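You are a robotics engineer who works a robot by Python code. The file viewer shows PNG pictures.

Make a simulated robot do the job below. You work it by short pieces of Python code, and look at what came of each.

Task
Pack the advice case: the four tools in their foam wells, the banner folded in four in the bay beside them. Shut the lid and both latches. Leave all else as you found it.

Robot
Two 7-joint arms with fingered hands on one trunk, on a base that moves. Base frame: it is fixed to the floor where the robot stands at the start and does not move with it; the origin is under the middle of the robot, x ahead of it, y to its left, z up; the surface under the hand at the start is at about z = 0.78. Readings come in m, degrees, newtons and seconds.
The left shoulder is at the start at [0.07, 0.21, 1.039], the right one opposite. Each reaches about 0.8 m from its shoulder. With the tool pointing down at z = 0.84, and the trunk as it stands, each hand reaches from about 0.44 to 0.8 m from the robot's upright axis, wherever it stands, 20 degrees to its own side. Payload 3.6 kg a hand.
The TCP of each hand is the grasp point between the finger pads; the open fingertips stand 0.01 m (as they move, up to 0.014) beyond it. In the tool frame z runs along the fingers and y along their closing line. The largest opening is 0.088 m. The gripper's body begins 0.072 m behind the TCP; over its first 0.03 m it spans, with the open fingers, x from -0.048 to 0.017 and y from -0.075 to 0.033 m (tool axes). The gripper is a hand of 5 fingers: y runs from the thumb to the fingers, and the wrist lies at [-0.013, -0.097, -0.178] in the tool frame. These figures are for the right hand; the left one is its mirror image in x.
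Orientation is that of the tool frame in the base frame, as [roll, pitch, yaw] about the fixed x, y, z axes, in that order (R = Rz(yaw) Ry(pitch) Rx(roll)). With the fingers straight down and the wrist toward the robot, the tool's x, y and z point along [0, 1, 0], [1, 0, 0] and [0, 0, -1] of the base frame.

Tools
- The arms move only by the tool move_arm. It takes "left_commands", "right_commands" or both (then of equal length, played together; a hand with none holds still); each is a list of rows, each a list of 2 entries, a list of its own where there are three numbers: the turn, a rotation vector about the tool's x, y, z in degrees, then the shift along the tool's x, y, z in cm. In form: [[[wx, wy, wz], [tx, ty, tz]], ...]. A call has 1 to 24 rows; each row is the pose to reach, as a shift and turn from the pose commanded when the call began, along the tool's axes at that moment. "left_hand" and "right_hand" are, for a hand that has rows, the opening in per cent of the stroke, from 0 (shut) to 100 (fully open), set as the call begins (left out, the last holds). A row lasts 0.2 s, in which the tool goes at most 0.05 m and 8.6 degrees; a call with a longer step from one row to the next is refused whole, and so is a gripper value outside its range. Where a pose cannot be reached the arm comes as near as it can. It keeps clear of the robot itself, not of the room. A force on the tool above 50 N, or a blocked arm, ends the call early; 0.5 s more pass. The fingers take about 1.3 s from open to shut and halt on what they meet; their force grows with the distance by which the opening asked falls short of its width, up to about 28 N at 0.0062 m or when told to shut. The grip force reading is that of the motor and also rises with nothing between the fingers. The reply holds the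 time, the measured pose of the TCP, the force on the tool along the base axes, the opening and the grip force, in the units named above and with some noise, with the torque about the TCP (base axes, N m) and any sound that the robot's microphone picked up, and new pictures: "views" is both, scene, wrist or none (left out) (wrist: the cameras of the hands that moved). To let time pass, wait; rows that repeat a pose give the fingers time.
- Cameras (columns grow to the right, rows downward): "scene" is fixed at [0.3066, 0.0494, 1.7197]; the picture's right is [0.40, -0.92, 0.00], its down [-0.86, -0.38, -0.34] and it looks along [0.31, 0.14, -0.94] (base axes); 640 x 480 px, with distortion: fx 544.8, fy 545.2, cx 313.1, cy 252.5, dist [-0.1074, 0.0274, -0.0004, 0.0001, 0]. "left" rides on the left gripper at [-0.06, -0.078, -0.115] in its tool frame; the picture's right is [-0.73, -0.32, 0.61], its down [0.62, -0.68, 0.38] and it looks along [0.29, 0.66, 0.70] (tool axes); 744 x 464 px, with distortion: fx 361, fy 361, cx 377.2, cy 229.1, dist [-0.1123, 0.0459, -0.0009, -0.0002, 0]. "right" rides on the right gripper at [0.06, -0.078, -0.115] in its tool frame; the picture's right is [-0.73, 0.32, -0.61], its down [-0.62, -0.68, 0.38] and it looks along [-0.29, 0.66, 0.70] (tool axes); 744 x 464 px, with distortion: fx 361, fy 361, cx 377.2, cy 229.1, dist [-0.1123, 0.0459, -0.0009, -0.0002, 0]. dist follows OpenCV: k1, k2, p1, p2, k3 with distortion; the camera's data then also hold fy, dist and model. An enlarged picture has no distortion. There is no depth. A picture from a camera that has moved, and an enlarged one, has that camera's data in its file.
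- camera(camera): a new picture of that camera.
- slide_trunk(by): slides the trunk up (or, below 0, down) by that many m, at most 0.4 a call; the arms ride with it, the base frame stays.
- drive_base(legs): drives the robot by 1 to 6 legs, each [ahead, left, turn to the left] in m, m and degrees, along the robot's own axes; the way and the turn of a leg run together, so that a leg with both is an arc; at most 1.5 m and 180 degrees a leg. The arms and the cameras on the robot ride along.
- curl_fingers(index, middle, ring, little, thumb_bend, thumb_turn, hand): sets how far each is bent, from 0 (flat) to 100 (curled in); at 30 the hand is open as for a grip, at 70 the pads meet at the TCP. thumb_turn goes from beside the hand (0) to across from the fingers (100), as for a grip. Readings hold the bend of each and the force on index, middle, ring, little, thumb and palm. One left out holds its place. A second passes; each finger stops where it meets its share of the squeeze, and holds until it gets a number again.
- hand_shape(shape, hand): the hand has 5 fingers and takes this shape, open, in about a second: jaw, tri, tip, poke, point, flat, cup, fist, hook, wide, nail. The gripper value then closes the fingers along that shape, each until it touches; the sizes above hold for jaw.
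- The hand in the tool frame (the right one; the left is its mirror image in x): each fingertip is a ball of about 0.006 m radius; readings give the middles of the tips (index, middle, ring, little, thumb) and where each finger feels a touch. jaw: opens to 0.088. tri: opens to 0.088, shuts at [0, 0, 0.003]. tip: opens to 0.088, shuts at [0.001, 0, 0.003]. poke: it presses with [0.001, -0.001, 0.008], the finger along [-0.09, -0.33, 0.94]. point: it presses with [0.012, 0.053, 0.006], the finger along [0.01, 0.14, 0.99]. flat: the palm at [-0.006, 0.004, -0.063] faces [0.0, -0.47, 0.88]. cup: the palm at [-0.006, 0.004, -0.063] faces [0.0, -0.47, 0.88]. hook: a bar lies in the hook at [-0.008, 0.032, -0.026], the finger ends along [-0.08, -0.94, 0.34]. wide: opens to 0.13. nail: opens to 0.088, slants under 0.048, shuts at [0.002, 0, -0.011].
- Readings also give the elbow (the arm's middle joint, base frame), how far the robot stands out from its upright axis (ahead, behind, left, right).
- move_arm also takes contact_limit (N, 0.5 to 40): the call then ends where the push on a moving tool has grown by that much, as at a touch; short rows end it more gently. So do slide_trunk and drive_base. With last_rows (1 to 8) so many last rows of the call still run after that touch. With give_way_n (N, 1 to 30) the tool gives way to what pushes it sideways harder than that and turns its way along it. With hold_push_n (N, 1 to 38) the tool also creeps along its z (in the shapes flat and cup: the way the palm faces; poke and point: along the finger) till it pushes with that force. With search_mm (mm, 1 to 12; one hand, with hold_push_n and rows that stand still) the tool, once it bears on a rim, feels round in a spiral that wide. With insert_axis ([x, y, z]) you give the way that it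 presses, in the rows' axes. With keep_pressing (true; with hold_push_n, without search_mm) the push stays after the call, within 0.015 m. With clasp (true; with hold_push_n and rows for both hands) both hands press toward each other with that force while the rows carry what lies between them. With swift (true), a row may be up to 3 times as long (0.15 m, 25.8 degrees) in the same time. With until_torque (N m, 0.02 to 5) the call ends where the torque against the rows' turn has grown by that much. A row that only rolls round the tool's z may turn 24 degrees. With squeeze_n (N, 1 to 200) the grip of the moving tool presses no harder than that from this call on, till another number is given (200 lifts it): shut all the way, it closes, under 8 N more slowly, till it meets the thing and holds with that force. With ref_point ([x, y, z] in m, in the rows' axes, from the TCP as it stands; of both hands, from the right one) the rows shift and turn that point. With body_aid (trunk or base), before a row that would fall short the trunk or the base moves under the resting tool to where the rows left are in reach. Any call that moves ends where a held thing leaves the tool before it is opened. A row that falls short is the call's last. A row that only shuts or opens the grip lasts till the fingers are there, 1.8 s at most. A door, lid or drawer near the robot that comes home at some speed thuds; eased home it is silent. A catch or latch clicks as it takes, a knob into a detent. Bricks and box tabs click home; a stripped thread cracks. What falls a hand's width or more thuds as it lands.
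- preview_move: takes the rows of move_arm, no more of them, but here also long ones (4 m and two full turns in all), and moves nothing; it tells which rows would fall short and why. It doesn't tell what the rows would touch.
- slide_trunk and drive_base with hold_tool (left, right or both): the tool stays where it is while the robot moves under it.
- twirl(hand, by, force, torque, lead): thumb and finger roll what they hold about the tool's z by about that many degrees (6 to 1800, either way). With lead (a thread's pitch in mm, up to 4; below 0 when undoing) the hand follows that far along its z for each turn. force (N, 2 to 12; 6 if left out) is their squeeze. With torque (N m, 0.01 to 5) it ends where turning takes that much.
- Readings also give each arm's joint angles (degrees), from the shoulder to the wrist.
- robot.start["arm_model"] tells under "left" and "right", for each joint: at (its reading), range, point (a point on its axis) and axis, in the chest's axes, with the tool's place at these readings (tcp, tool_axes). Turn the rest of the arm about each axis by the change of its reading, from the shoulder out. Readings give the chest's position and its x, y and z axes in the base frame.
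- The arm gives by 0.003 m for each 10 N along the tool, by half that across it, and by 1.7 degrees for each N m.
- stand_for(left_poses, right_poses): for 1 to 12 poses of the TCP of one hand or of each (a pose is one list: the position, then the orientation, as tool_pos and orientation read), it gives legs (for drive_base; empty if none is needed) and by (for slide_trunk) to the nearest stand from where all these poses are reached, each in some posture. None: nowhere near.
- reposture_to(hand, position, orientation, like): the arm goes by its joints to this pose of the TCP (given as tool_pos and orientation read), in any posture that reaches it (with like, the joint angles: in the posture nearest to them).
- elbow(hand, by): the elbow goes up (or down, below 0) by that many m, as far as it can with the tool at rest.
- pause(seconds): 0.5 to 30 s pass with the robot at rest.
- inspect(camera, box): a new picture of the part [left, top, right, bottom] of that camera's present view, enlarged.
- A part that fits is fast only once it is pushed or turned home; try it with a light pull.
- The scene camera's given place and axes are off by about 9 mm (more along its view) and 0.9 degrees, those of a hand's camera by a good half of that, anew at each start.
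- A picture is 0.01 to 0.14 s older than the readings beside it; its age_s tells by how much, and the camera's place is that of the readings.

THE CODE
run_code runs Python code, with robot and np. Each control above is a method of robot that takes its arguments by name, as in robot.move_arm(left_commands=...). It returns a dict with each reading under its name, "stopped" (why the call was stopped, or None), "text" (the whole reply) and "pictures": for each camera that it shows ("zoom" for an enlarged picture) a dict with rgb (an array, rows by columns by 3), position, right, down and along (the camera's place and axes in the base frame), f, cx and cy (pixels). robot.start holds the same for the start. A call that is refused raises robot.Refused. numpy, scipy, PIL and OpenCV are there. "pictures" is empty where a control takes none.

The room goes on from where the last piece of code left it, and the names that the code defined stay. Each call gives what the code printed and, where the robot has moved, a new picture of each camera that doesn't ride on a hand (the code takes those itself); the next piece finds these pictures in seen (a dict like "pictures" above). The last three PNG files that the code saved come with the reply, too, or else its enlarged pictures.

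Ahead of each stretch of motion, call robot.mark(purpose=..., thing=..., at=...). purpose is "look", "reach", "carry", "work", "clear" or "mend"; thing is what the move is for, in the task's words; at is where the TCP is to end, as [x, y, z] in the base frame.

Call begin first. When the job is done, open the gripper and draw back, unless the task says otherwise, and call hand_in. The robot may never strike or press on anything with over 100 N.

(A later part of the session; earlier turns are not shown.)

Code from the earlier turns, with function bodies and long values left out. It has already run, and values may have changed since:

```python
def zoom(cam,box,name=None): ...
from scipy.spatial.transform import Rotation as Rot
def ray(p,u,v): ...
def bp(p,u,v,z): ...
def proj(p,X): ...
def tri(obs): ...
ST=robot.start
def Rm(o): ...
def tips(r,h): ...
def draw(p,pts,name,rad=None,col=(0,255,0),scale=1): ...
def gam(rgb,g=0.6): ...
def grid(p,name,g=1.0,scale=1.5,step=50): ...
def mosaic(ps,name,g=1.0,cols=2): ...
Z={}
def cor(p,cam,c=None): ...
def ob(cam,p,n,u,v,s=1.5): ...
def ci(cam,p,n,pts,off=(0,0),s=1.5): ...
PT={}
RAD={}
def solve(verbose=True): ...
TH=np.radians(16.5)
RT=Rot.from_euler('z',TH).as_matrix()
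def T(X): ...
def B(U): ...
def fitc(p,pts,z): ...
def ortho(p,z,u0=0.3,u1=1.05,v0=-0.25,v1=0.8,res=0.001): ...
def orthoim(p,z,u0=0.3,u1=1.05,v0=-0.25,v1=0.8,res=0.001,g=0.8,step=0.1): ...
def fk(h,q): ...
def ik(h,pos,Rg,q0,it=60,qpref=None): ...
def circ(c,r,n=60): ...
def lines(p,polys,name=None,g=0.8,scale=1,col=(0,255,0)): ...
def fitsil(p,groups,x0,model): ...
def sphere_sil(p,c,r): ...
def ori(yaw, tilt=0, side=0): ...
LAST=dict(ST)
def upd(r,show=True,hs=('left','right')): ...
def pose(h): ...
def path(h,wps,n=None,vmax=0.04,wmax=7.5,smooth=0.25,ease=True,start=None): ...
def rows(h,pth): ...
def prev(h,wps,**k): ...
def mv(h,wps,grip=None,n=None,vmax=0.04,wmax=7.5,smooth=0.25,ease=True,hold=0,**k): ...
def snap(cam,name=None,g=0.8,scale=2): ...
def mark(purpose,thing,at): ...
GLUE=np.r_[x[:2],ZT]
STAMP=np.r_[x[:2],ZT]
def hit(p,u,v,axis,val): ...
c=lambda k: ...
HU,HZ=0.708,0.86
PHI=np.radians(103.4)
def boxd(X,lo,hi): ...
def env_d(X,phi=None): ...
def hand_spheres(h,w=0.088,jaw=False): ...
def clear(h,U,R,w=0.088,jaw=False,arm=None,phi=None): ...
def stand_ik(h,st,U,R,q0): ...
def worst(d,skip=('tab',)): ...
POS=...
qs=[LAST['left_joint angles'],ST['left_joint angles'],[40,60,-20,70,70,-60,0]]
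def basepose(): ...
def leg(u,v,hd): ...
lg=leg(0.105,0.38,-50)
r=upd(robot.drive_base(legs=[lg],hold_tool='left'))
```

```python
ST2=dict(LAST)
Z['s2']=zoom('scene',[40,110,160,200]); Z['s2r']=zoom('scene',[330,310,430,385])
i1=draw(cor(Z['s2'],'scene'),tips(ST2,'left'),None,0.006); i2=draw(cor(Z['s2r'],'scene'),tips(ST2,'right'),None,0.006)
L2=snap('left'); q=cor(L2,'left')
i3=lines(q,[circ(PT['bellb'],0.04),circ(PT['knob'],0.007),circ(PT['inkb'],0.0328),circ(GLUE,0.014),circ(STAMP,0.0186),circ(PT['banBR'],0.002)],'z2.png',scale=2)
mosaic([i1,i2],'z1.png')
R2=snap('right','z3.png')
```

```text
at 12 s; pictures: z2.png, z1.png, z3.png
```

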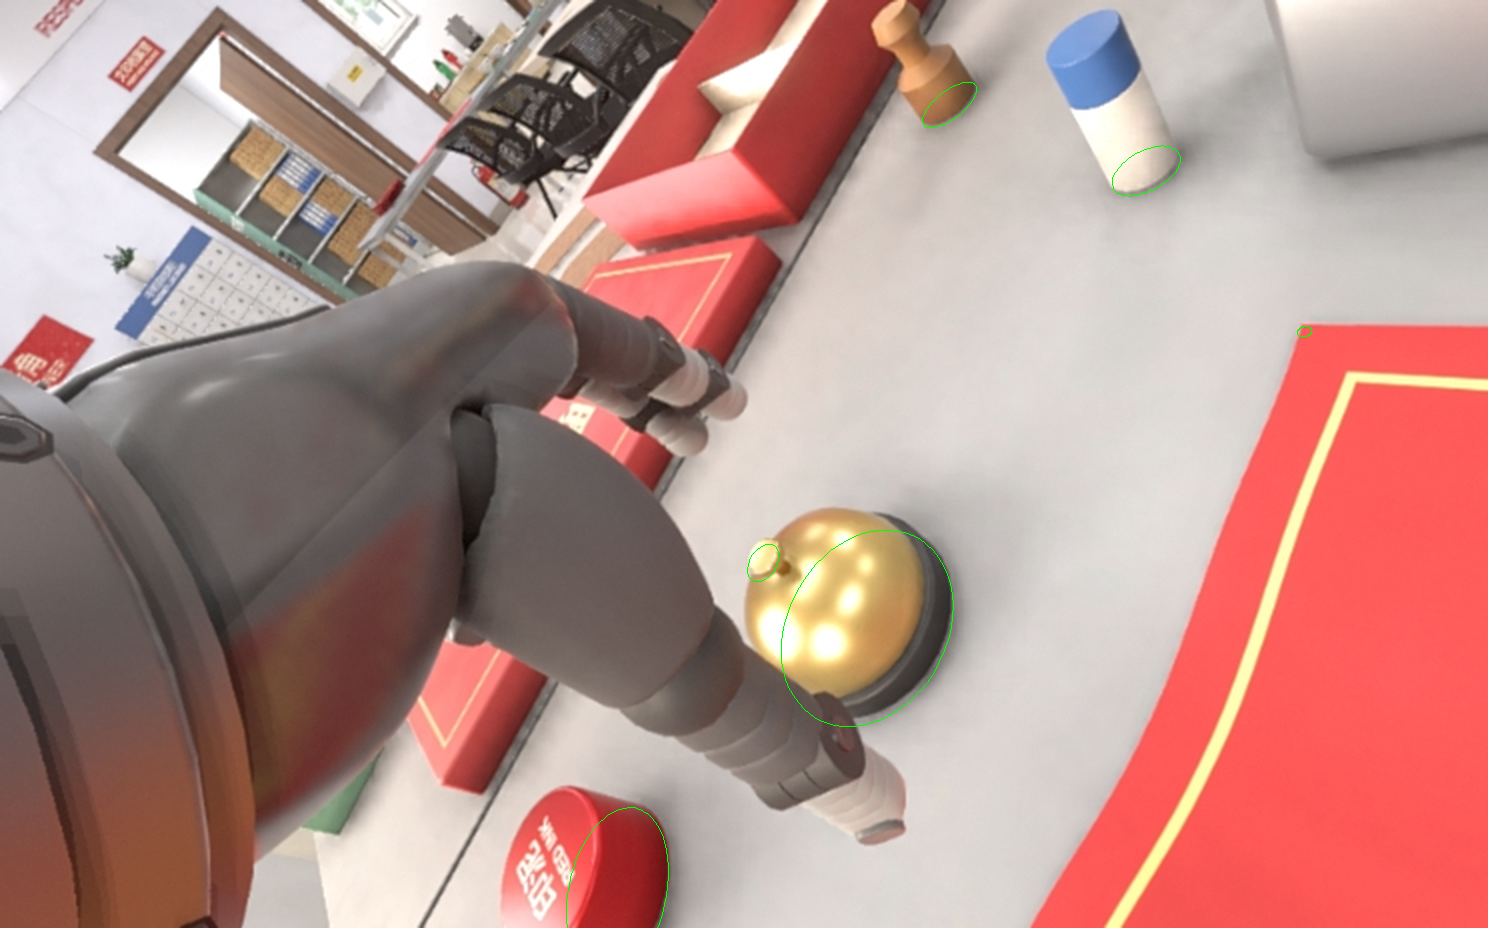

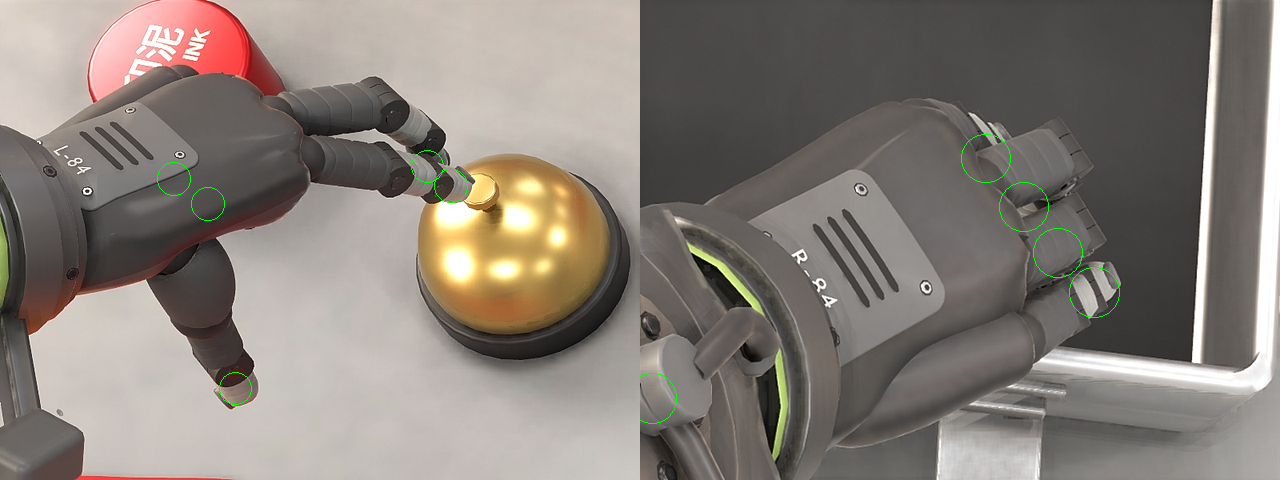

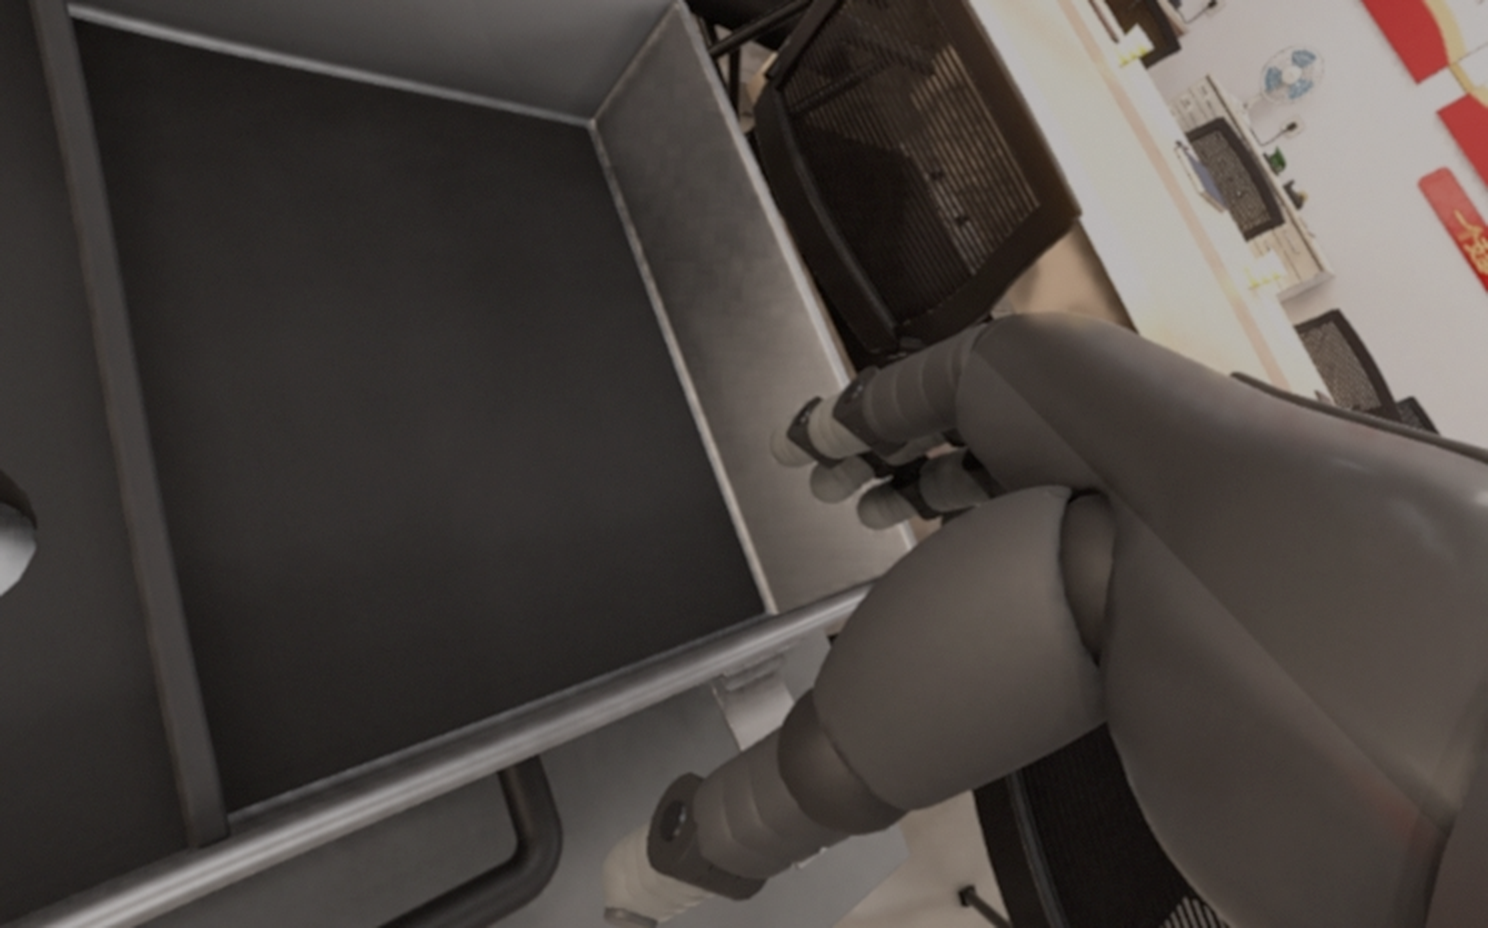

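```python
S2=snap('scene')
def mv2(wl,wr,gl=None,gr=None,n=None,vmax=0.04,wmax=7.5,smooth=0.25,ease=True,hold=0,preview=False,**k):
    if n is None: n=max(len(path('left',wl,None,vmax,wmax,smooth,ease)),len(path('right',wr,None,vmax,wmax,smooth,ease)))
    a={}
    for h,w,g in (('left',wl,gl),('right',wr,gr)):
        pth=path(h,w,n,vmax,wmax,smooth,ease); pth+=[pth[-1]]*hold; a[h+'_commands']=rows(h,pth)
        if g is not None and not preview: a[h+'_hand']=float(g)
    if preview: print(robot.preview_move(**a)['text']); return
    return upd(robot.move_arm(**a,**k))
WL=[([0.803,0.3976,0.868],ori(-45,0))]; WR=[([0.36,-0.17,0.92],ori(-58,0))]
mv2(WL,WR,preview=True)
```

```text
every row is in reach
left fingertips at the last pose, as now bent (base frame): [[0.696, 0.58, 0.866], [0.703, 0.592, 0.865], [0.661, 0.631, 0.914], [0.665, 0.64, 0.92], [0.612, 0.633, 0.867]]
right fingertips at the last pose, as now bent (base frame): [[0.432, -0.089, 0.919], [0.423, -0.1, 0.918], [0.414, -0.111, 0.921], [0.404, -0.119, 0.937], [0.354, -0.027, 0.92]]
at 12 s; pictures: scene
```

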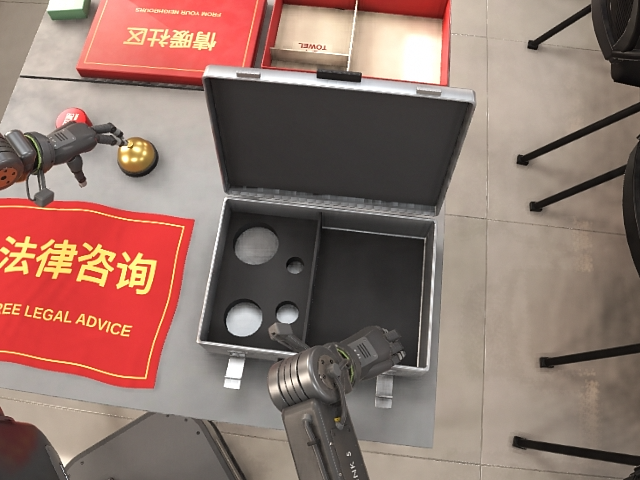

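```python
mark('reach','bell',[0.803,0.3976,0.806])
r=mv2(WL,WR); print(T(r['left_elbow']))
L3=snap('left'); q=cor(L3,'left'); ST3=dict(LAST)
lines(q,[circ(PT['bellb'],0.04),circ(PT['knob'],0.007),circ(PT['inkb'],0.0328),circ(GLUE,0.014),circ(STAMP,0.0186),circ(PT['banBR'],0.002)],'z2.png',scale=2)
Z['l3a']=zoom('left',[400,0,744,215]); Z['l3b']=zoom('left',[380,220,620,370])
mosaic([Z['l3a'],Z['l3b']],'z1.png',0.9)
```

```text
t 14.3 stopped None
  left T [0.8032 0.3976 0.8684] y [ 0.71 -0.71 -0.  ] z [-0.  0. -1.] F [ 0.6 -0.5  0.5] w 0.0864 ff [0.0, 0.0, 0.1, 0.0, 0.1, 0.0] q [9.5, 117.5, -35.7, 99.5, 119.2, -26.5, -5.3]
  right T [ 0.3582 -0.168   0.9205] y [ 0.53 -0.85  0.  ] z [ 0. -0. -1.] F [-0.4  0.1  0. ] w 0.0873 ff [0.0, 0.1, 0.0, 0.0, 0.0, 0.0] q [114.2, 39.9, -110.9, 102.4, 70.8, -68.6, 75.3]
   ["left joints allow a turn about the tool's z of: [50.0, -20.0]", "right joints allow a turn about the tool's z of: [70.0, -110.0]"]
[0.5288 0.6375 1.1648]
at 14 s; pictures: scene, z2.png, z1.png
```

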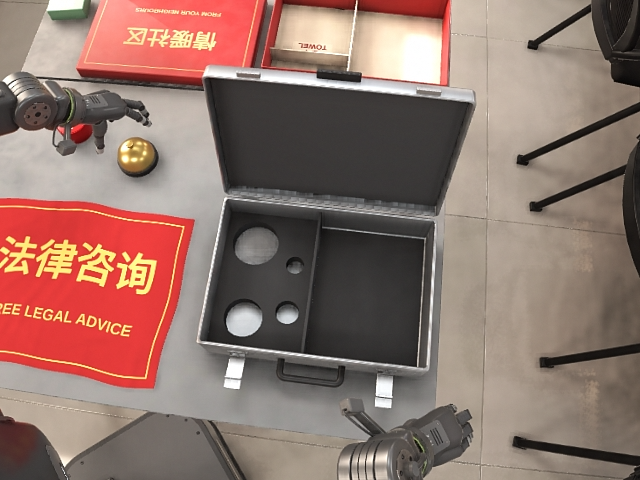

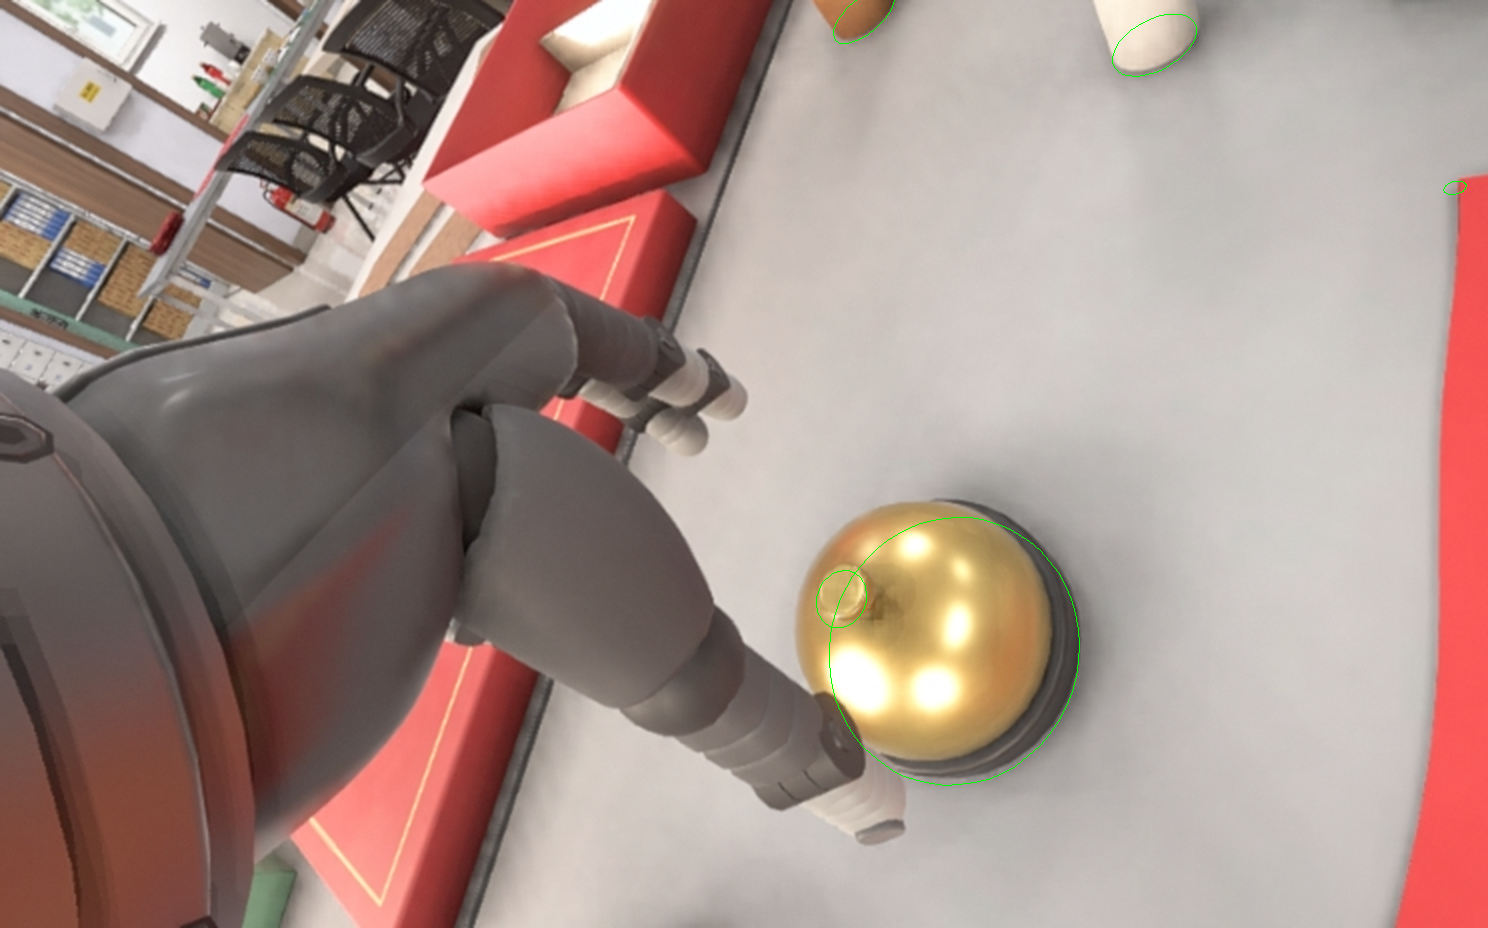

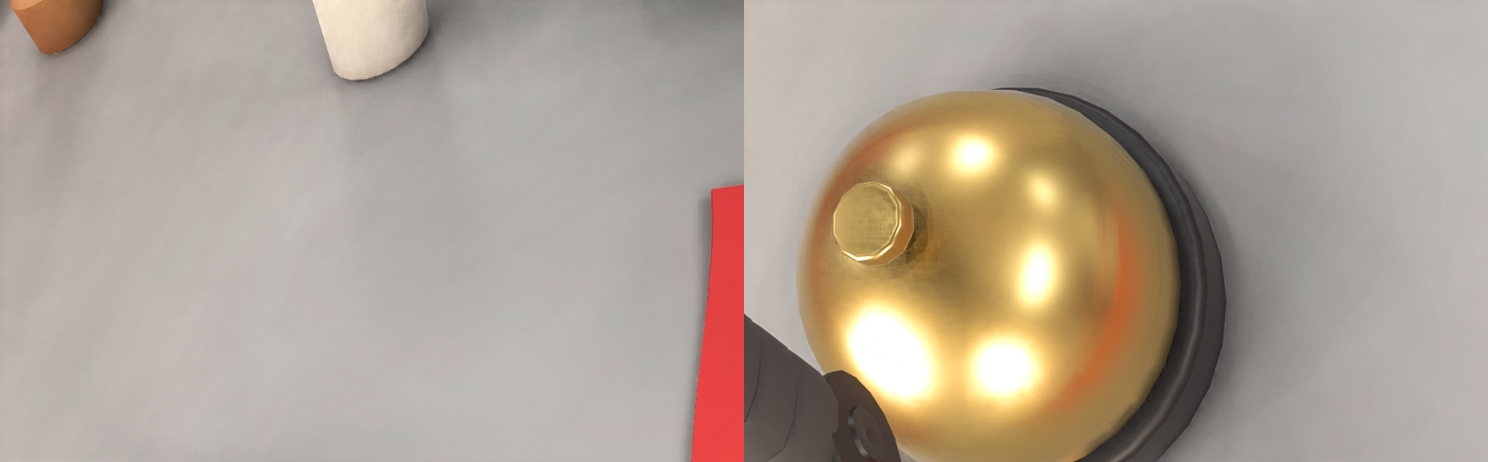

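```python
ob('left',Z['l3b'],'knob',866-744,222,3); ob('left',Z['l3a'],'banBR',712,188,3)
ob('left',L2,'banBR',1301/2,324/2,1.5); ob('left',L2,'yelBR',1351/2,377/2,1.5); ob('left',L2,'knob',763/2,557/2,1.5)
solve(False)
for n in ['inkb','bellb','knob','w1','w2','w3','w4','banBR']: print(n,T(PT[n]),RAD.get(n))
ZT=PT['bellb'][2]; ub=T(PT['knob'])
r=mv('left',[([ub[0],ub[1],ZT+0.027],ori(-45,0))],vmax=0.02,contact_limit=6)
L4=snap('left','z1.png')
```

```text
inkb [0.8561 0.5433 0.7793] 0.032756619030630006
bellb [0.8026 0.3972 0.7794] 0.04002945169016661
knob [0.8026 0.397  0.8383] None
w1 [0.644  0.1293 0.8144] 0.04076785626474092
w2 [0.5081 0.1289 0.8143] 0.03300428933709317
w3 [0.6114 0.0541 0.8141] 0.01568917247804963
w4 [0.5264 0.0558 0.814 ] 0.020047895024990214
banBR [0.6886 0.2574 0.7813] None
t 17.2 stopped None
  left T [0.8019 0.3976 0.8079] y [ 0.71 -0.71 -0.  ] z [-0.  0. -1.] F [0.2 1.1 0.4] w 0.0864 ff [0.0, 0.1, 0.1, 0.0, 0.0, 0.0] q [2.0, 112.5, -35.5, 98.8, 111.9, -18.9, -1.0]
   ["left joints allow a turn about the tool's z of: [60.0, 0.0]"]
at 17 s; pictures: scene, z1.png
```

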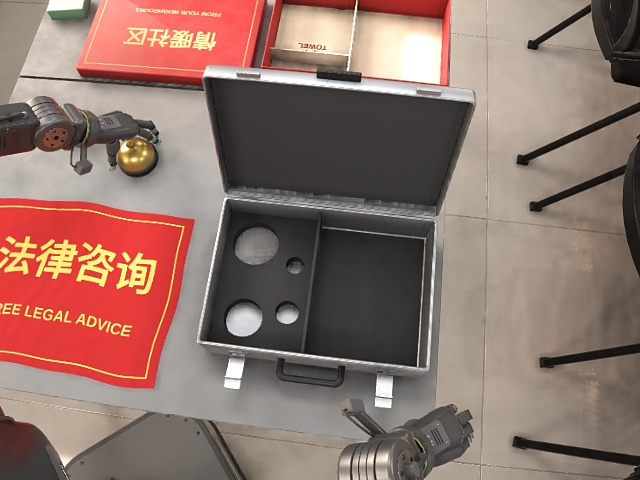

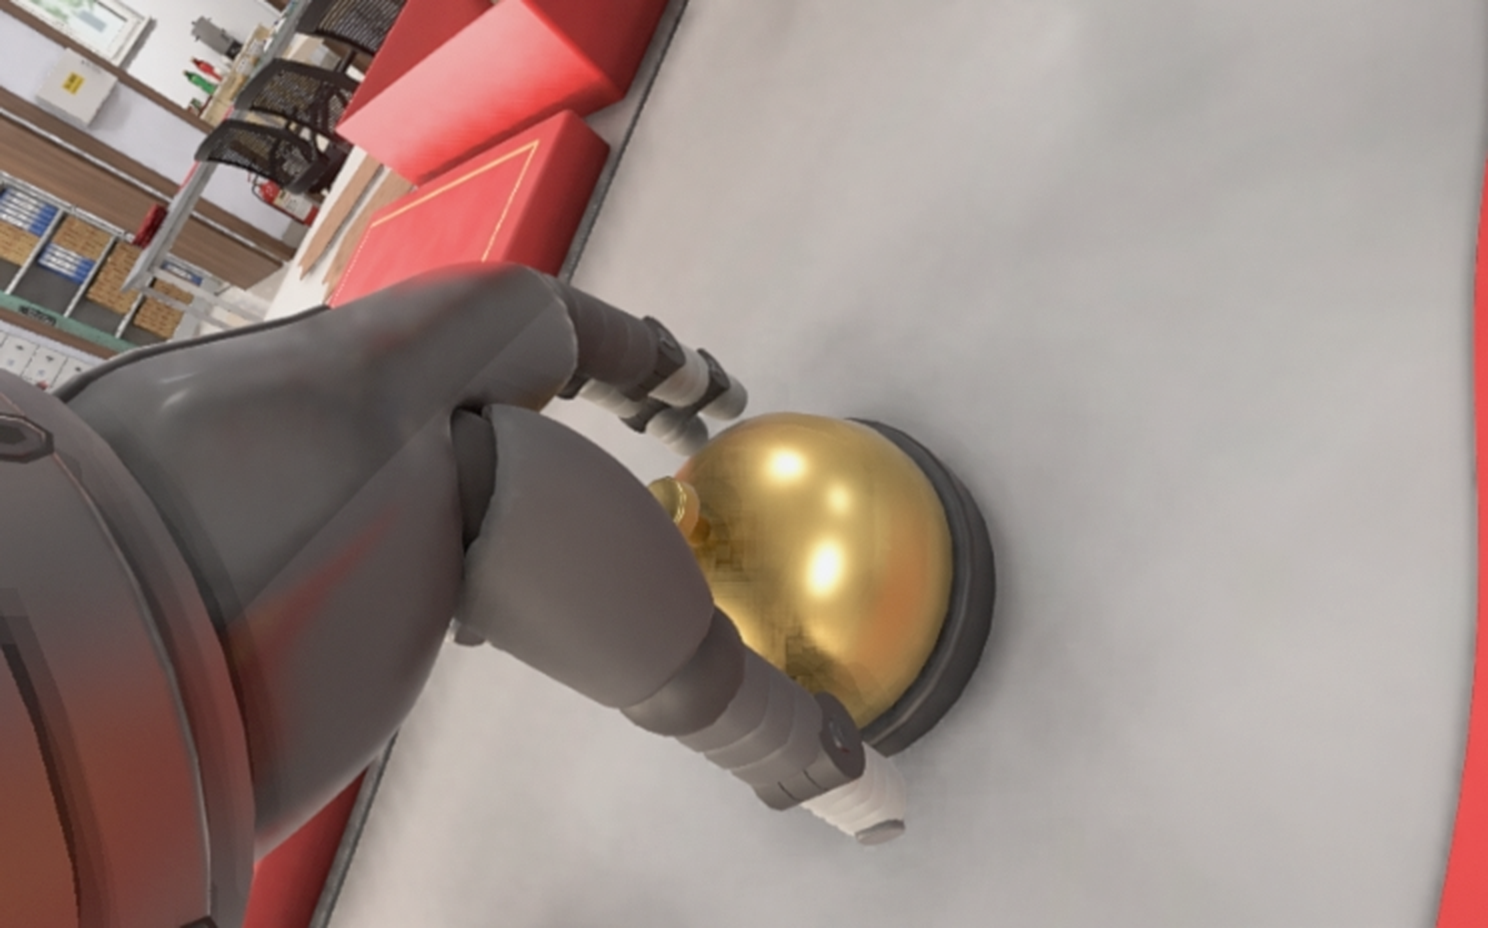

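```python
Z0=[[0,0,0],[0,0,0]]
def grip(h,g,**k): 
    r=upd(robot.move_arm(**{h+'_commands':[Z0],h+'_hand':float(g)},**k),hs=(h,)); print('   tips',r[h+'_fingertips'],'gf',r[h+'_grip_force']); return r
r=grip('left',0,squeeze_n=14)
print(r['text'])
L5=snap('left','z1.png'); ST5=dict(LAST)
```

```text
t 18.8 stopped None
  left T [0.8021 0.3975 0.8065] y [ 0.71 -0.71 -0.  ] z [-0.  0. -1.] F [0.  0.4 0.3] w 0.0615 ff [6.6, 5.3, 0.1, 0.0, 12.6, 0.1] q [2.0, 112.5, -35.5, 98.8, 112.0, -18.9, -1.0]
   ['left_mean force: [0.02, -0.06, 0.03]', 'left_touch: [[-0.0071, 0.0329, 0.004], [0.0064, 0.0329, 0.005], -, -, [-0.0003, -0.0335, 0.0043]]', 'right_mean force: [0.14, 0.0, -0.02]', "left joints allow a turn about the tool's z of: [60.0, 0.0]"]
   tips [[-0.0075, 0.0372, 0.0032], [0.0074, 0.0356, 0.003], [0.0203, -0.0063, -0.0486], [0.0304, -0.0072, -0.0537], [0.0003, -0.0373, 0.0024]] gf 13.9
time: 18.8
left_tool_pos: [0.6562, 0.6089, 0.8065]
left_orientation: [-179.9, 0.1, 61.4]
left_force: [-0.1, 0.4, 0.3]
left_mean force: [0.02, -0.06, 0.03]
left_torque: [0.02, 0.02, -0.01]
left_grip_width: 0.0615
left_grip_force: 13.9
left_shape: tri
left_bend: [42.0, 43.0, 97.0, 98.0, 42.0, 99.0]
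left_finger forces: [6.6, 5.3, 0.1, 0.0, 12.6, 0.1]
left_fingertips: [[-0.0075, 0.0372, 0.0032], [0.0074, 0.0356, 0.003], [0.0203, -0.0063, -0.0486], [0.0304, -0.0072, -0.0537], [0.0003, -0.0373, 0.0024]]
left_touch: [[-0.0071, 0.0329, 0.004], [0.0064, 0.0329, 0.005], -, -, [-0.0003, -0.0335, 0.0043]]
left_joint angles: [2.0, 112.5, -35.5, 98.8, 112.0, -18.9, -1.0]
left_elbow: [0.3446, 0.7579, 1.1392]
right_tool_pos: [0.391, -0.0598, 0.9207]
right_orientation: [179.9, -0.1, 48.6]
right_force: [0.1, 0.5, 1.0]
right_mean force: [0.14, 0.0, -0.02]
right_torque: [0.02, -0.03, 0.03]
right_grip_width: 0.0873
right_grip_force: 0.1
right_shape: jaw
right_bend: [30.0, 30.0, 30.0, 30.0, 30.0, 97.0]
right_finger forces: [0.1, 0.0, 0.1, 0.1, 0.1, 0.0]
right_fingertips: [[0.005, 0.0488, 0.0017], [-0.0093, 0.0499, 0.0029], [-0.0229, 0.05, 0.0003], [-0.0361, 0.0484, -0.0161], [0.0005, -0.0502, 0.0012]]
right_joint angles: [114.2, 40.0, -110.9, 102.3, 70.8, -68.5, 75.2]
right_elbow: [0.0321, -0.0999, 1.1326]
left joints allow a turn about the tool's z of: [60.0, 0.0]
trunk travel left (down, up): [-0.575, 0.365]
robot x, y, heading: [-0.0094, 0.3918, -33.5]
stands out: [0.646, 0.267, 0.601, 0.459]
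chest position: [-0.0046, 0.3915, 1.0379]
chest axes: [[0.8326, -0.5538, -0.0021], [0.5538, 0.8326, -0.0009], [0.0023, -0.0004, 1.0]]
at 19 s; pictures: scene, z1.png
```

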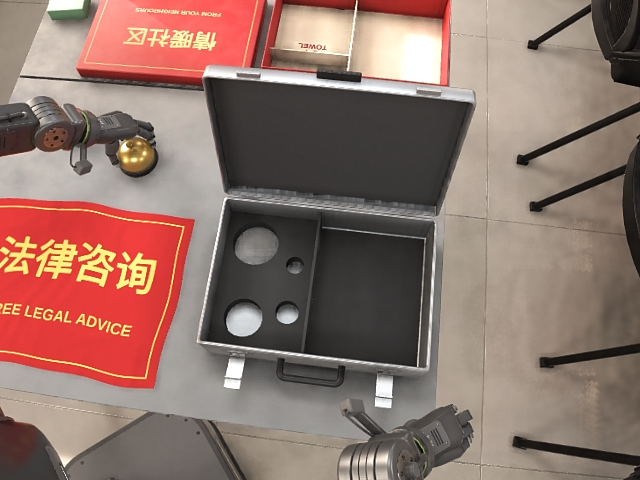

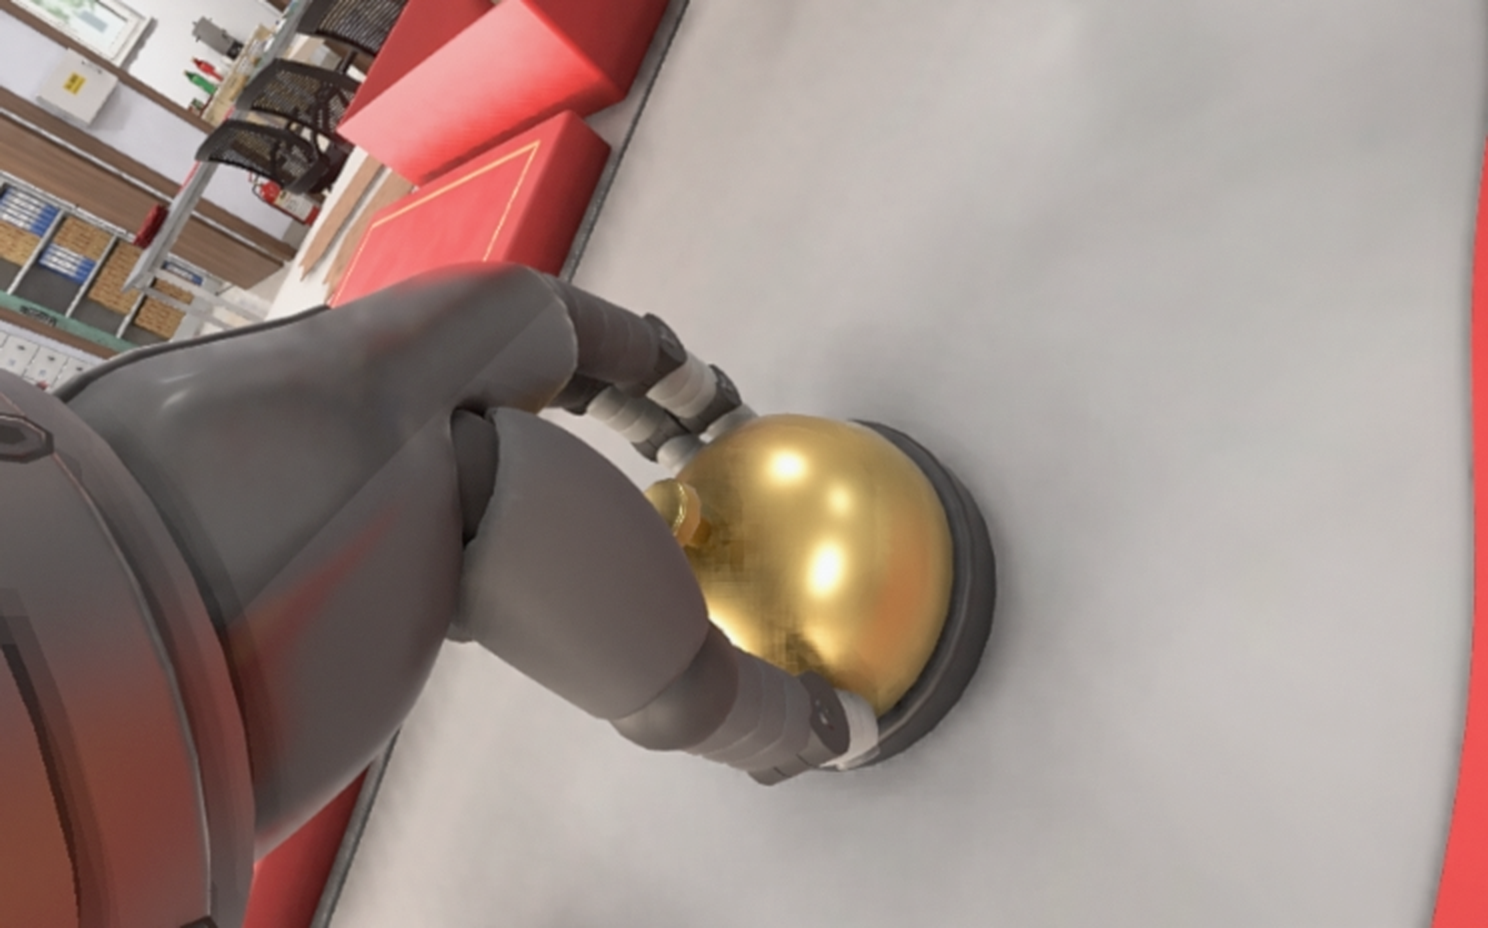

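```python
def chk(h,wps,w=0.06,jaw=False,skip=('tab',),**k):
    out=[worst(clear(h,T(p),R,w,jaw),skip) for p,R in path(h,wps,**k)]
    print(len(out),'rows; min clearance',min(out,key=lambda t:t[1][0]))
    print(robot.preview_move(**{h+'_commands':rows(h,path(h,wps,**k))})['text'].split('\n')[0])
W=[([0.80,0.395,0.86],None),([0.72,0.34,0.915],None),([0.635,0.23,0.915],None),([0.640,0.135,0.91],None),([0.644,0.1293,0.853],None)]
chk('left',W,vmax=0.03)
```

```text
17 rows; min clearance ('wb', (0.016, 5))
every row is in reach
at 19 s; pictures: scene
```

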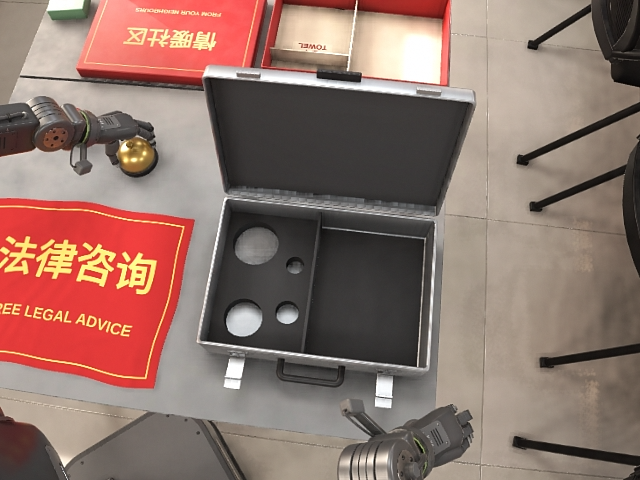

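```python
W=[([0.80,0.395,0.86],None),([0.72,0.34,0.915],None),([0.635,0.23,0.915],None),([0.642,0.128,0.912],None),([0.644,0.1293,0.853],None)]
mark('carry','bell',[0.644,0.1293,0.82])
r=mv('left',W,vmax=0.03); print(T(r['left_elbow']),r['left_touch'])
L6=snap('left'); ST6=dict(LAST); q=cor(L6,'left')
def held(st0,st1,X,h='left'):
    Ra,Rb=Rm(st0[h+'_orientation']),Rm(st1[h+'_orientation'])
    return np.array(st1[h+'_tool_pos'])+(np.array(X)-st0[h+'_tool_pos'])@Ra@Rb.T
bb=held(ST5,ST6,circ(PT['bellb'],0.04))
wells=lambda:[circ(PT[w],RAD[w]) for w in ('w1','w2','w3','w4')]
lines(q,wells()+[bb],'z1.png',g=0.6,scale=2)
Z['s6']=zoom('scene',[200,195,320,285]); lines(cor(Z['s6'],'scene'),wells()+[bb],'z2.png',g=0.6,scale=2)
```

```text
t 23.4 stopped None
  left T [0.6443 0.1286 0.8514] y [ 0.71 -0.71  0.  ] z [ 0. -0. -1.] F [-0.  -0.4 -1.4] w 0.0596 ff [6.4, 5.9, 0.0, 0.0, 12.3, 0.0] q [-45.4, 133.2, 30.2, 115.1, 64.7, -42.7, 81.9]
   ['left_touch: [[-0.0076, 0.0326, 0.003], [0.0075, 0.0328, 0.0041], -, -, [0.0006, -0.033, 0.0032]]', "left joints allow a turn about the tool's z of: [20.0, -60.0]"]
[0.5848 0.4612 1.1773] [[-0.0076, 0.0326, 0.003], [0.0075, 0.0328, 0.0041], None, None, [0.0006, -0.033, 0.0032]]
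at 23 s; pictures: scene, z1.png, z2.png
```

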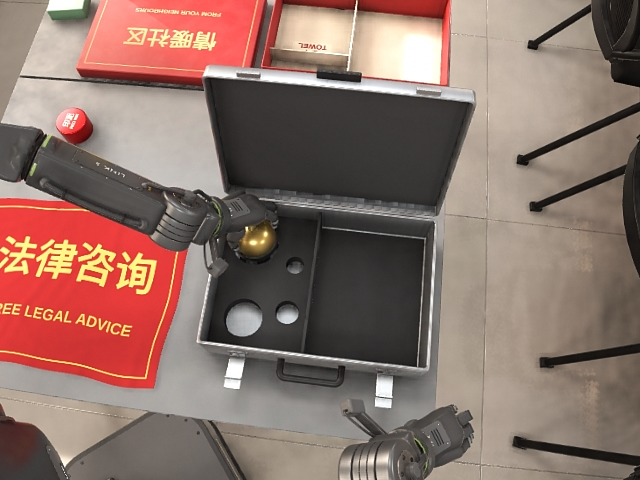

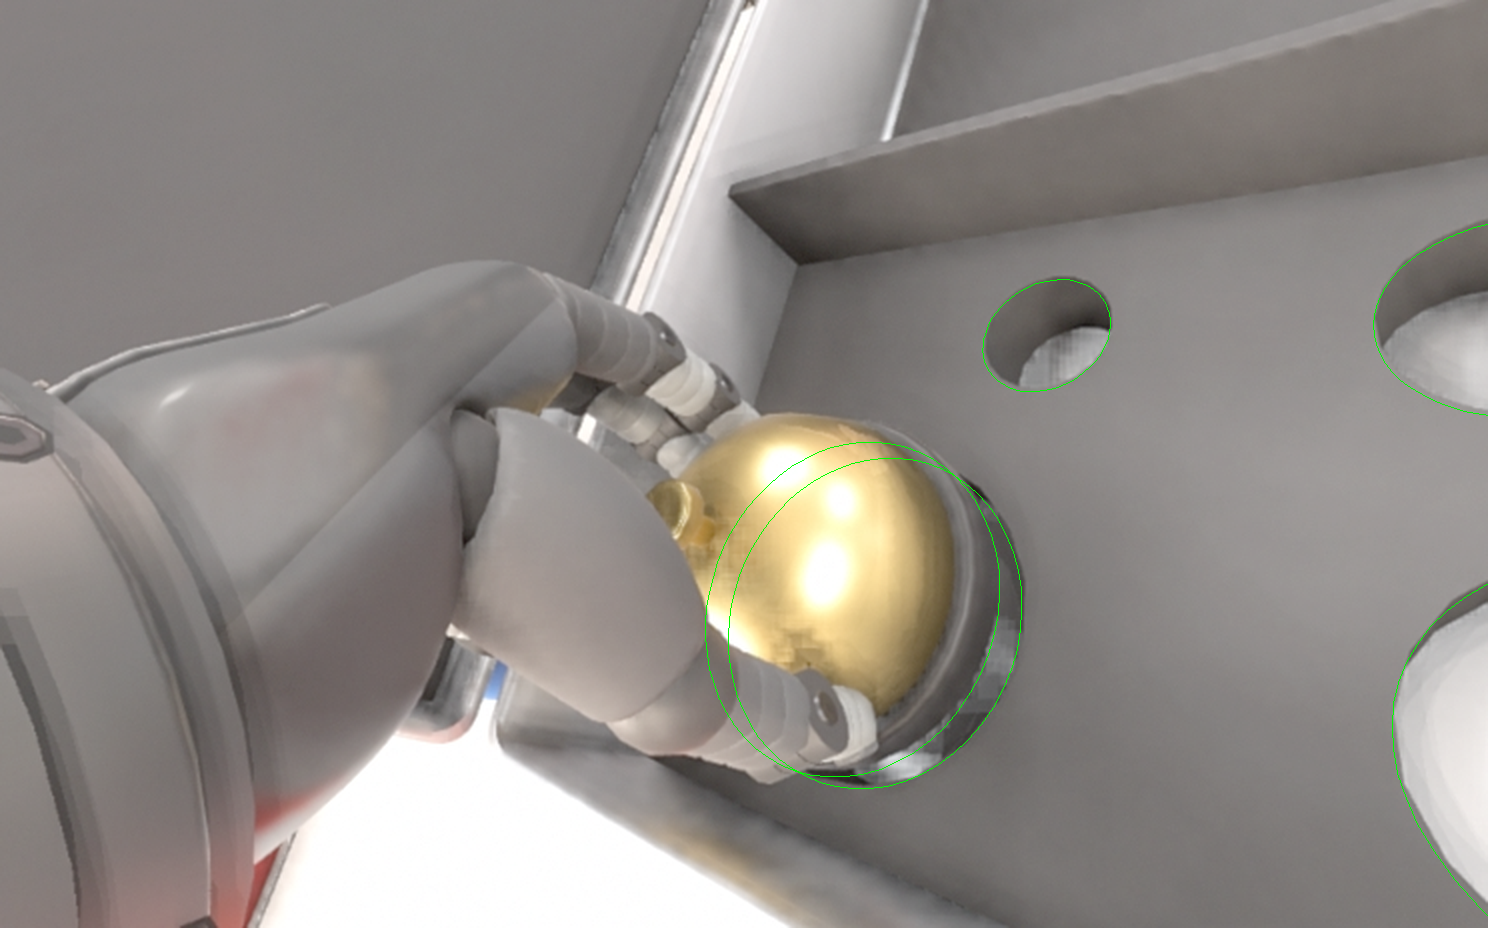

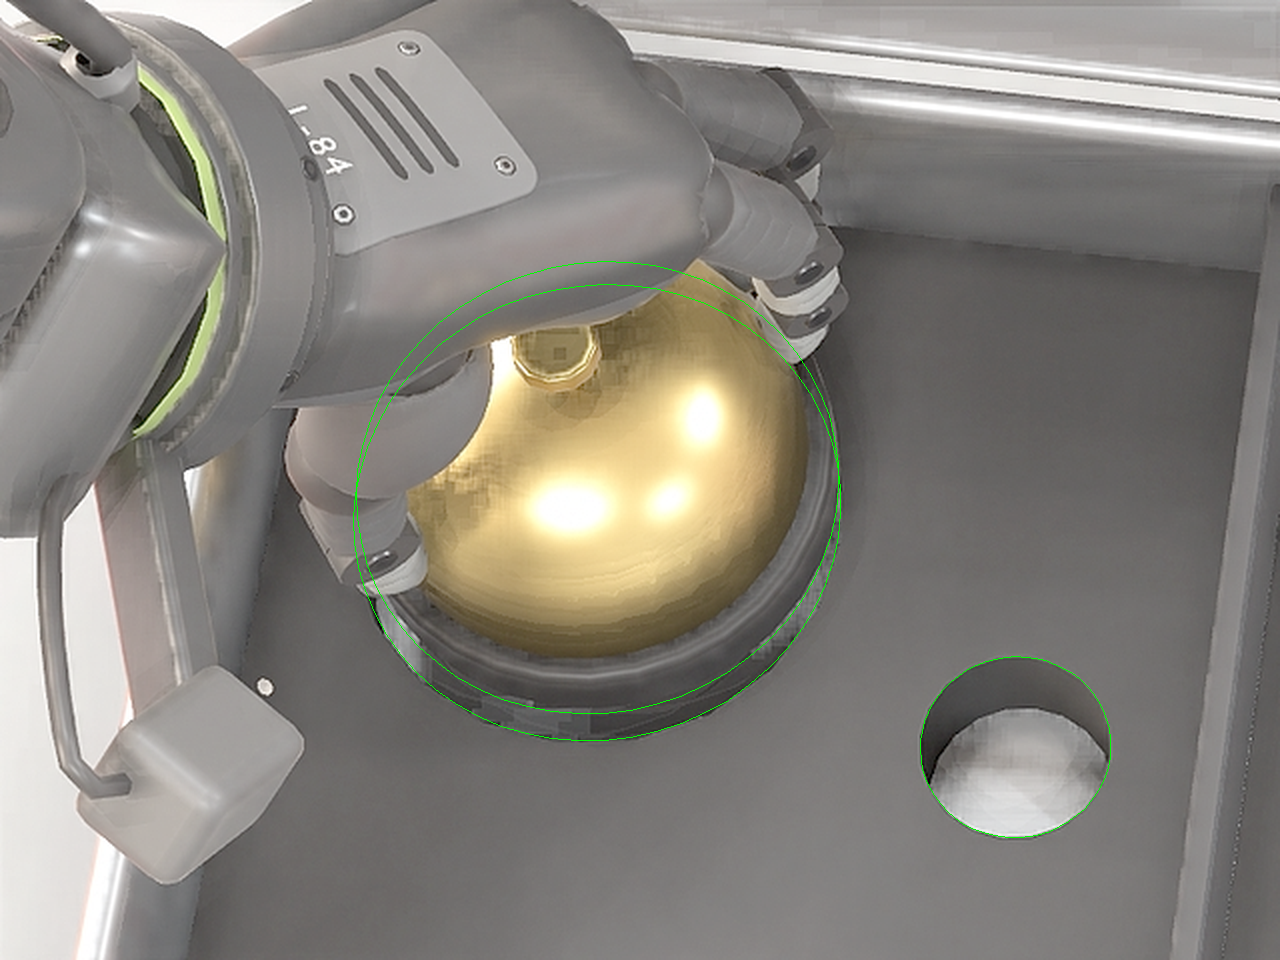

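```python
off=T(PT['bellb'])-T(ST5['left_tool_pos']); print(off)
tg=T(PT['w1'])-off
r=mv('left',[([tg[0],tg[1],0.846],None),([tg[0],tg[1],0.822],None)],vmax=0.005,smooth=0,contact_limit=4); print(r['left_touch'],r['left_torque'])
L7=snap('left','z1.png',0.6)
```

```text
[ 0.0005 -0.0003 -0.0271]
t 25.3 stopped None
  left T [0.6436 0.1301 0.8219] y [ 0.71 -0.71  0.  ] z [ 0. -0. -1.] F [ 0.2  0.5 -1.7] w 0.0592 ff [6.3, 5.8, 0.1, 0.1, 12.2, 0.0] q [-50.2, 133.1, 30.5, 115.0, 57.9, -42.1, 87.0]
   ['left_touch: [[-0.0074, 0.0325, 0.0044], [0.0071, 0.033, 0.0047], -, -, [-0.0004, -0.0329, 0.0026]]', "left joints allow a turn about the tool's z of: [20.0, -60.0]"]
[[-0.0074, 0.0325, 0.0044], [0.0071, 0.033, 0.0047], None, None, [-0.0004, -0.0329, 0.0026]] [0.01, 0.06, -0.01]
at 25 s; pictures: scene, z1.png
```

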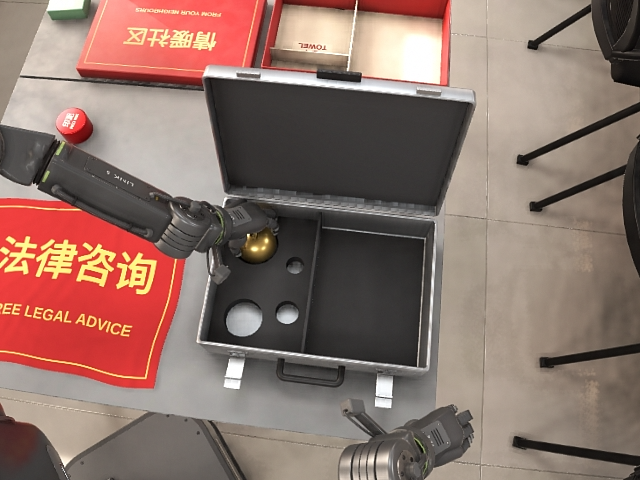

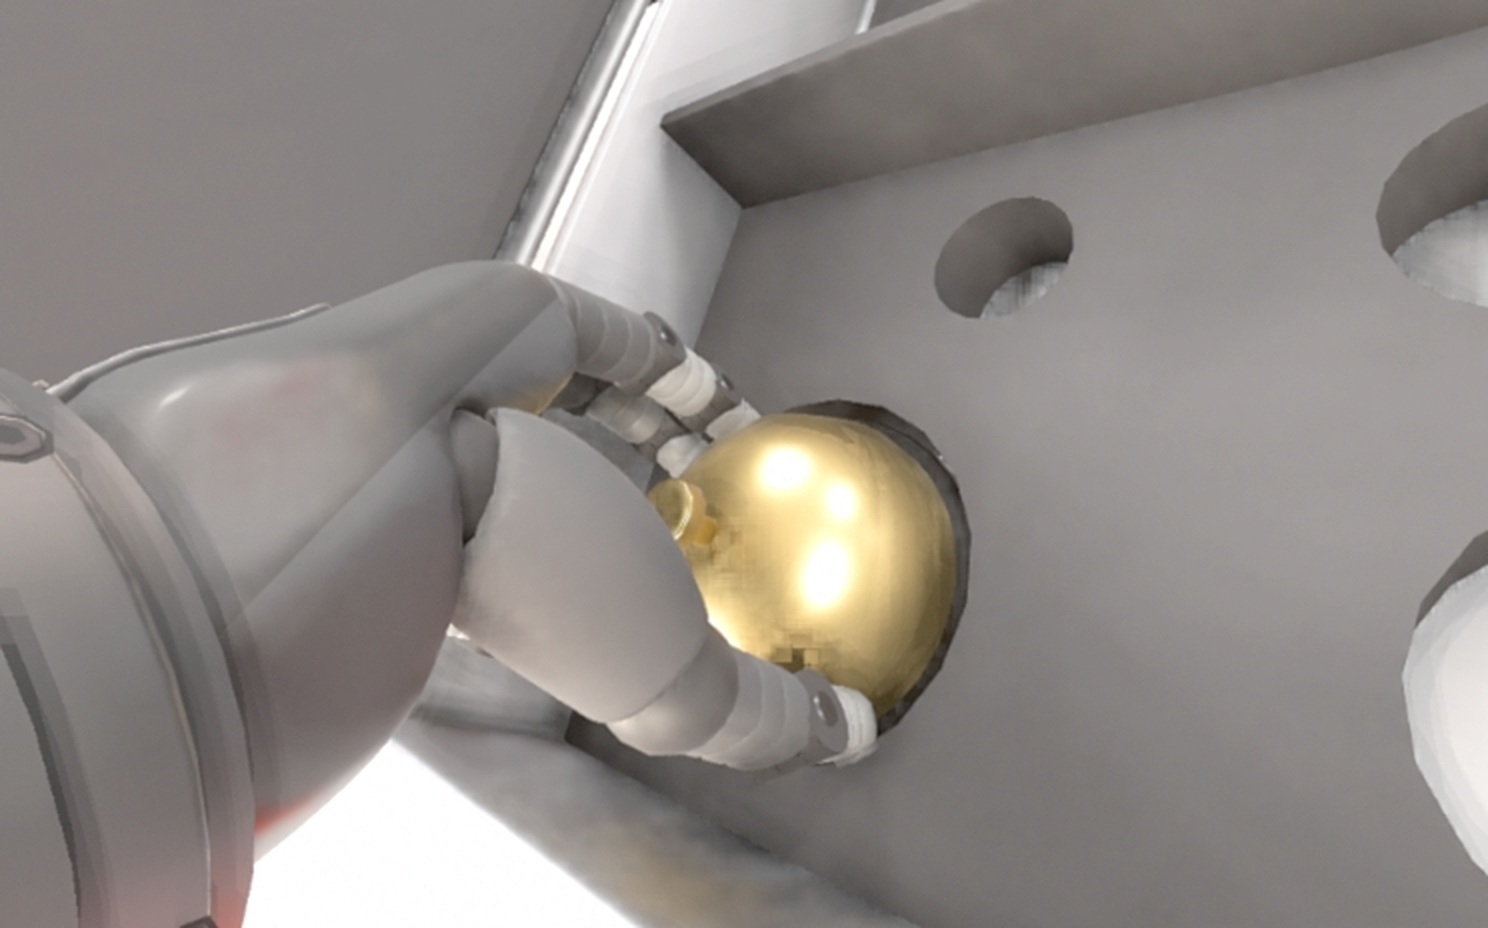

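```python
mark('clear','bell',[0.642,0.131,0.89])
r=grip('left',85)
W=[([0.642,0.131,0.885],None),([0.635,0.2,0.915],None),([0.70,0.36,0.915],ori(-38)),([0.83,0.52,0.89],ori(-27)),([0.856,0.5433,0.86],ori(-25))]
chk('left',W,0.075)
Z['s7']=zoom('scene',[200,195,320,285],'z1.png')
```

```text
t 26.9 stopped None
  left T [0.6438 0.1295 0.8222] y [ 0.71 -0.71  0.  ] z [ 0. -0. -1.] F [-0.9  1.1  2. ] w 0.0751 ff [0.2, 1.5, 0.0, 0.0, 0.0, 0.0] q [-50.3, 133.2, 30.5, 114.8, 57.9, -42.0, 87.0]
   ['left_mean force: [-0.34, -0.06, -0.1]', 'left_touch: [-, [0.012, 0.0459, 0.0083], -, -, -]', 'right_mean force: [-0.21, 0.25, -0.01]', "left joints allow a turn about the tool's z of: [20.0, -60.0]"]
   tips [[-0.0069, 0.0428, 0.0029], [0.0073, 0.0417, 0.0036], [0.0211, -0.0048, -0.0481], [0.0311, -0.006, -0.0545], [0.0002, -0.0448, 0.0027]] gf 0.1
16 rows; min clearance ('wl', (0.011, 9))
every row is in reach
at 27 s; pictures: scene, z1.png
```

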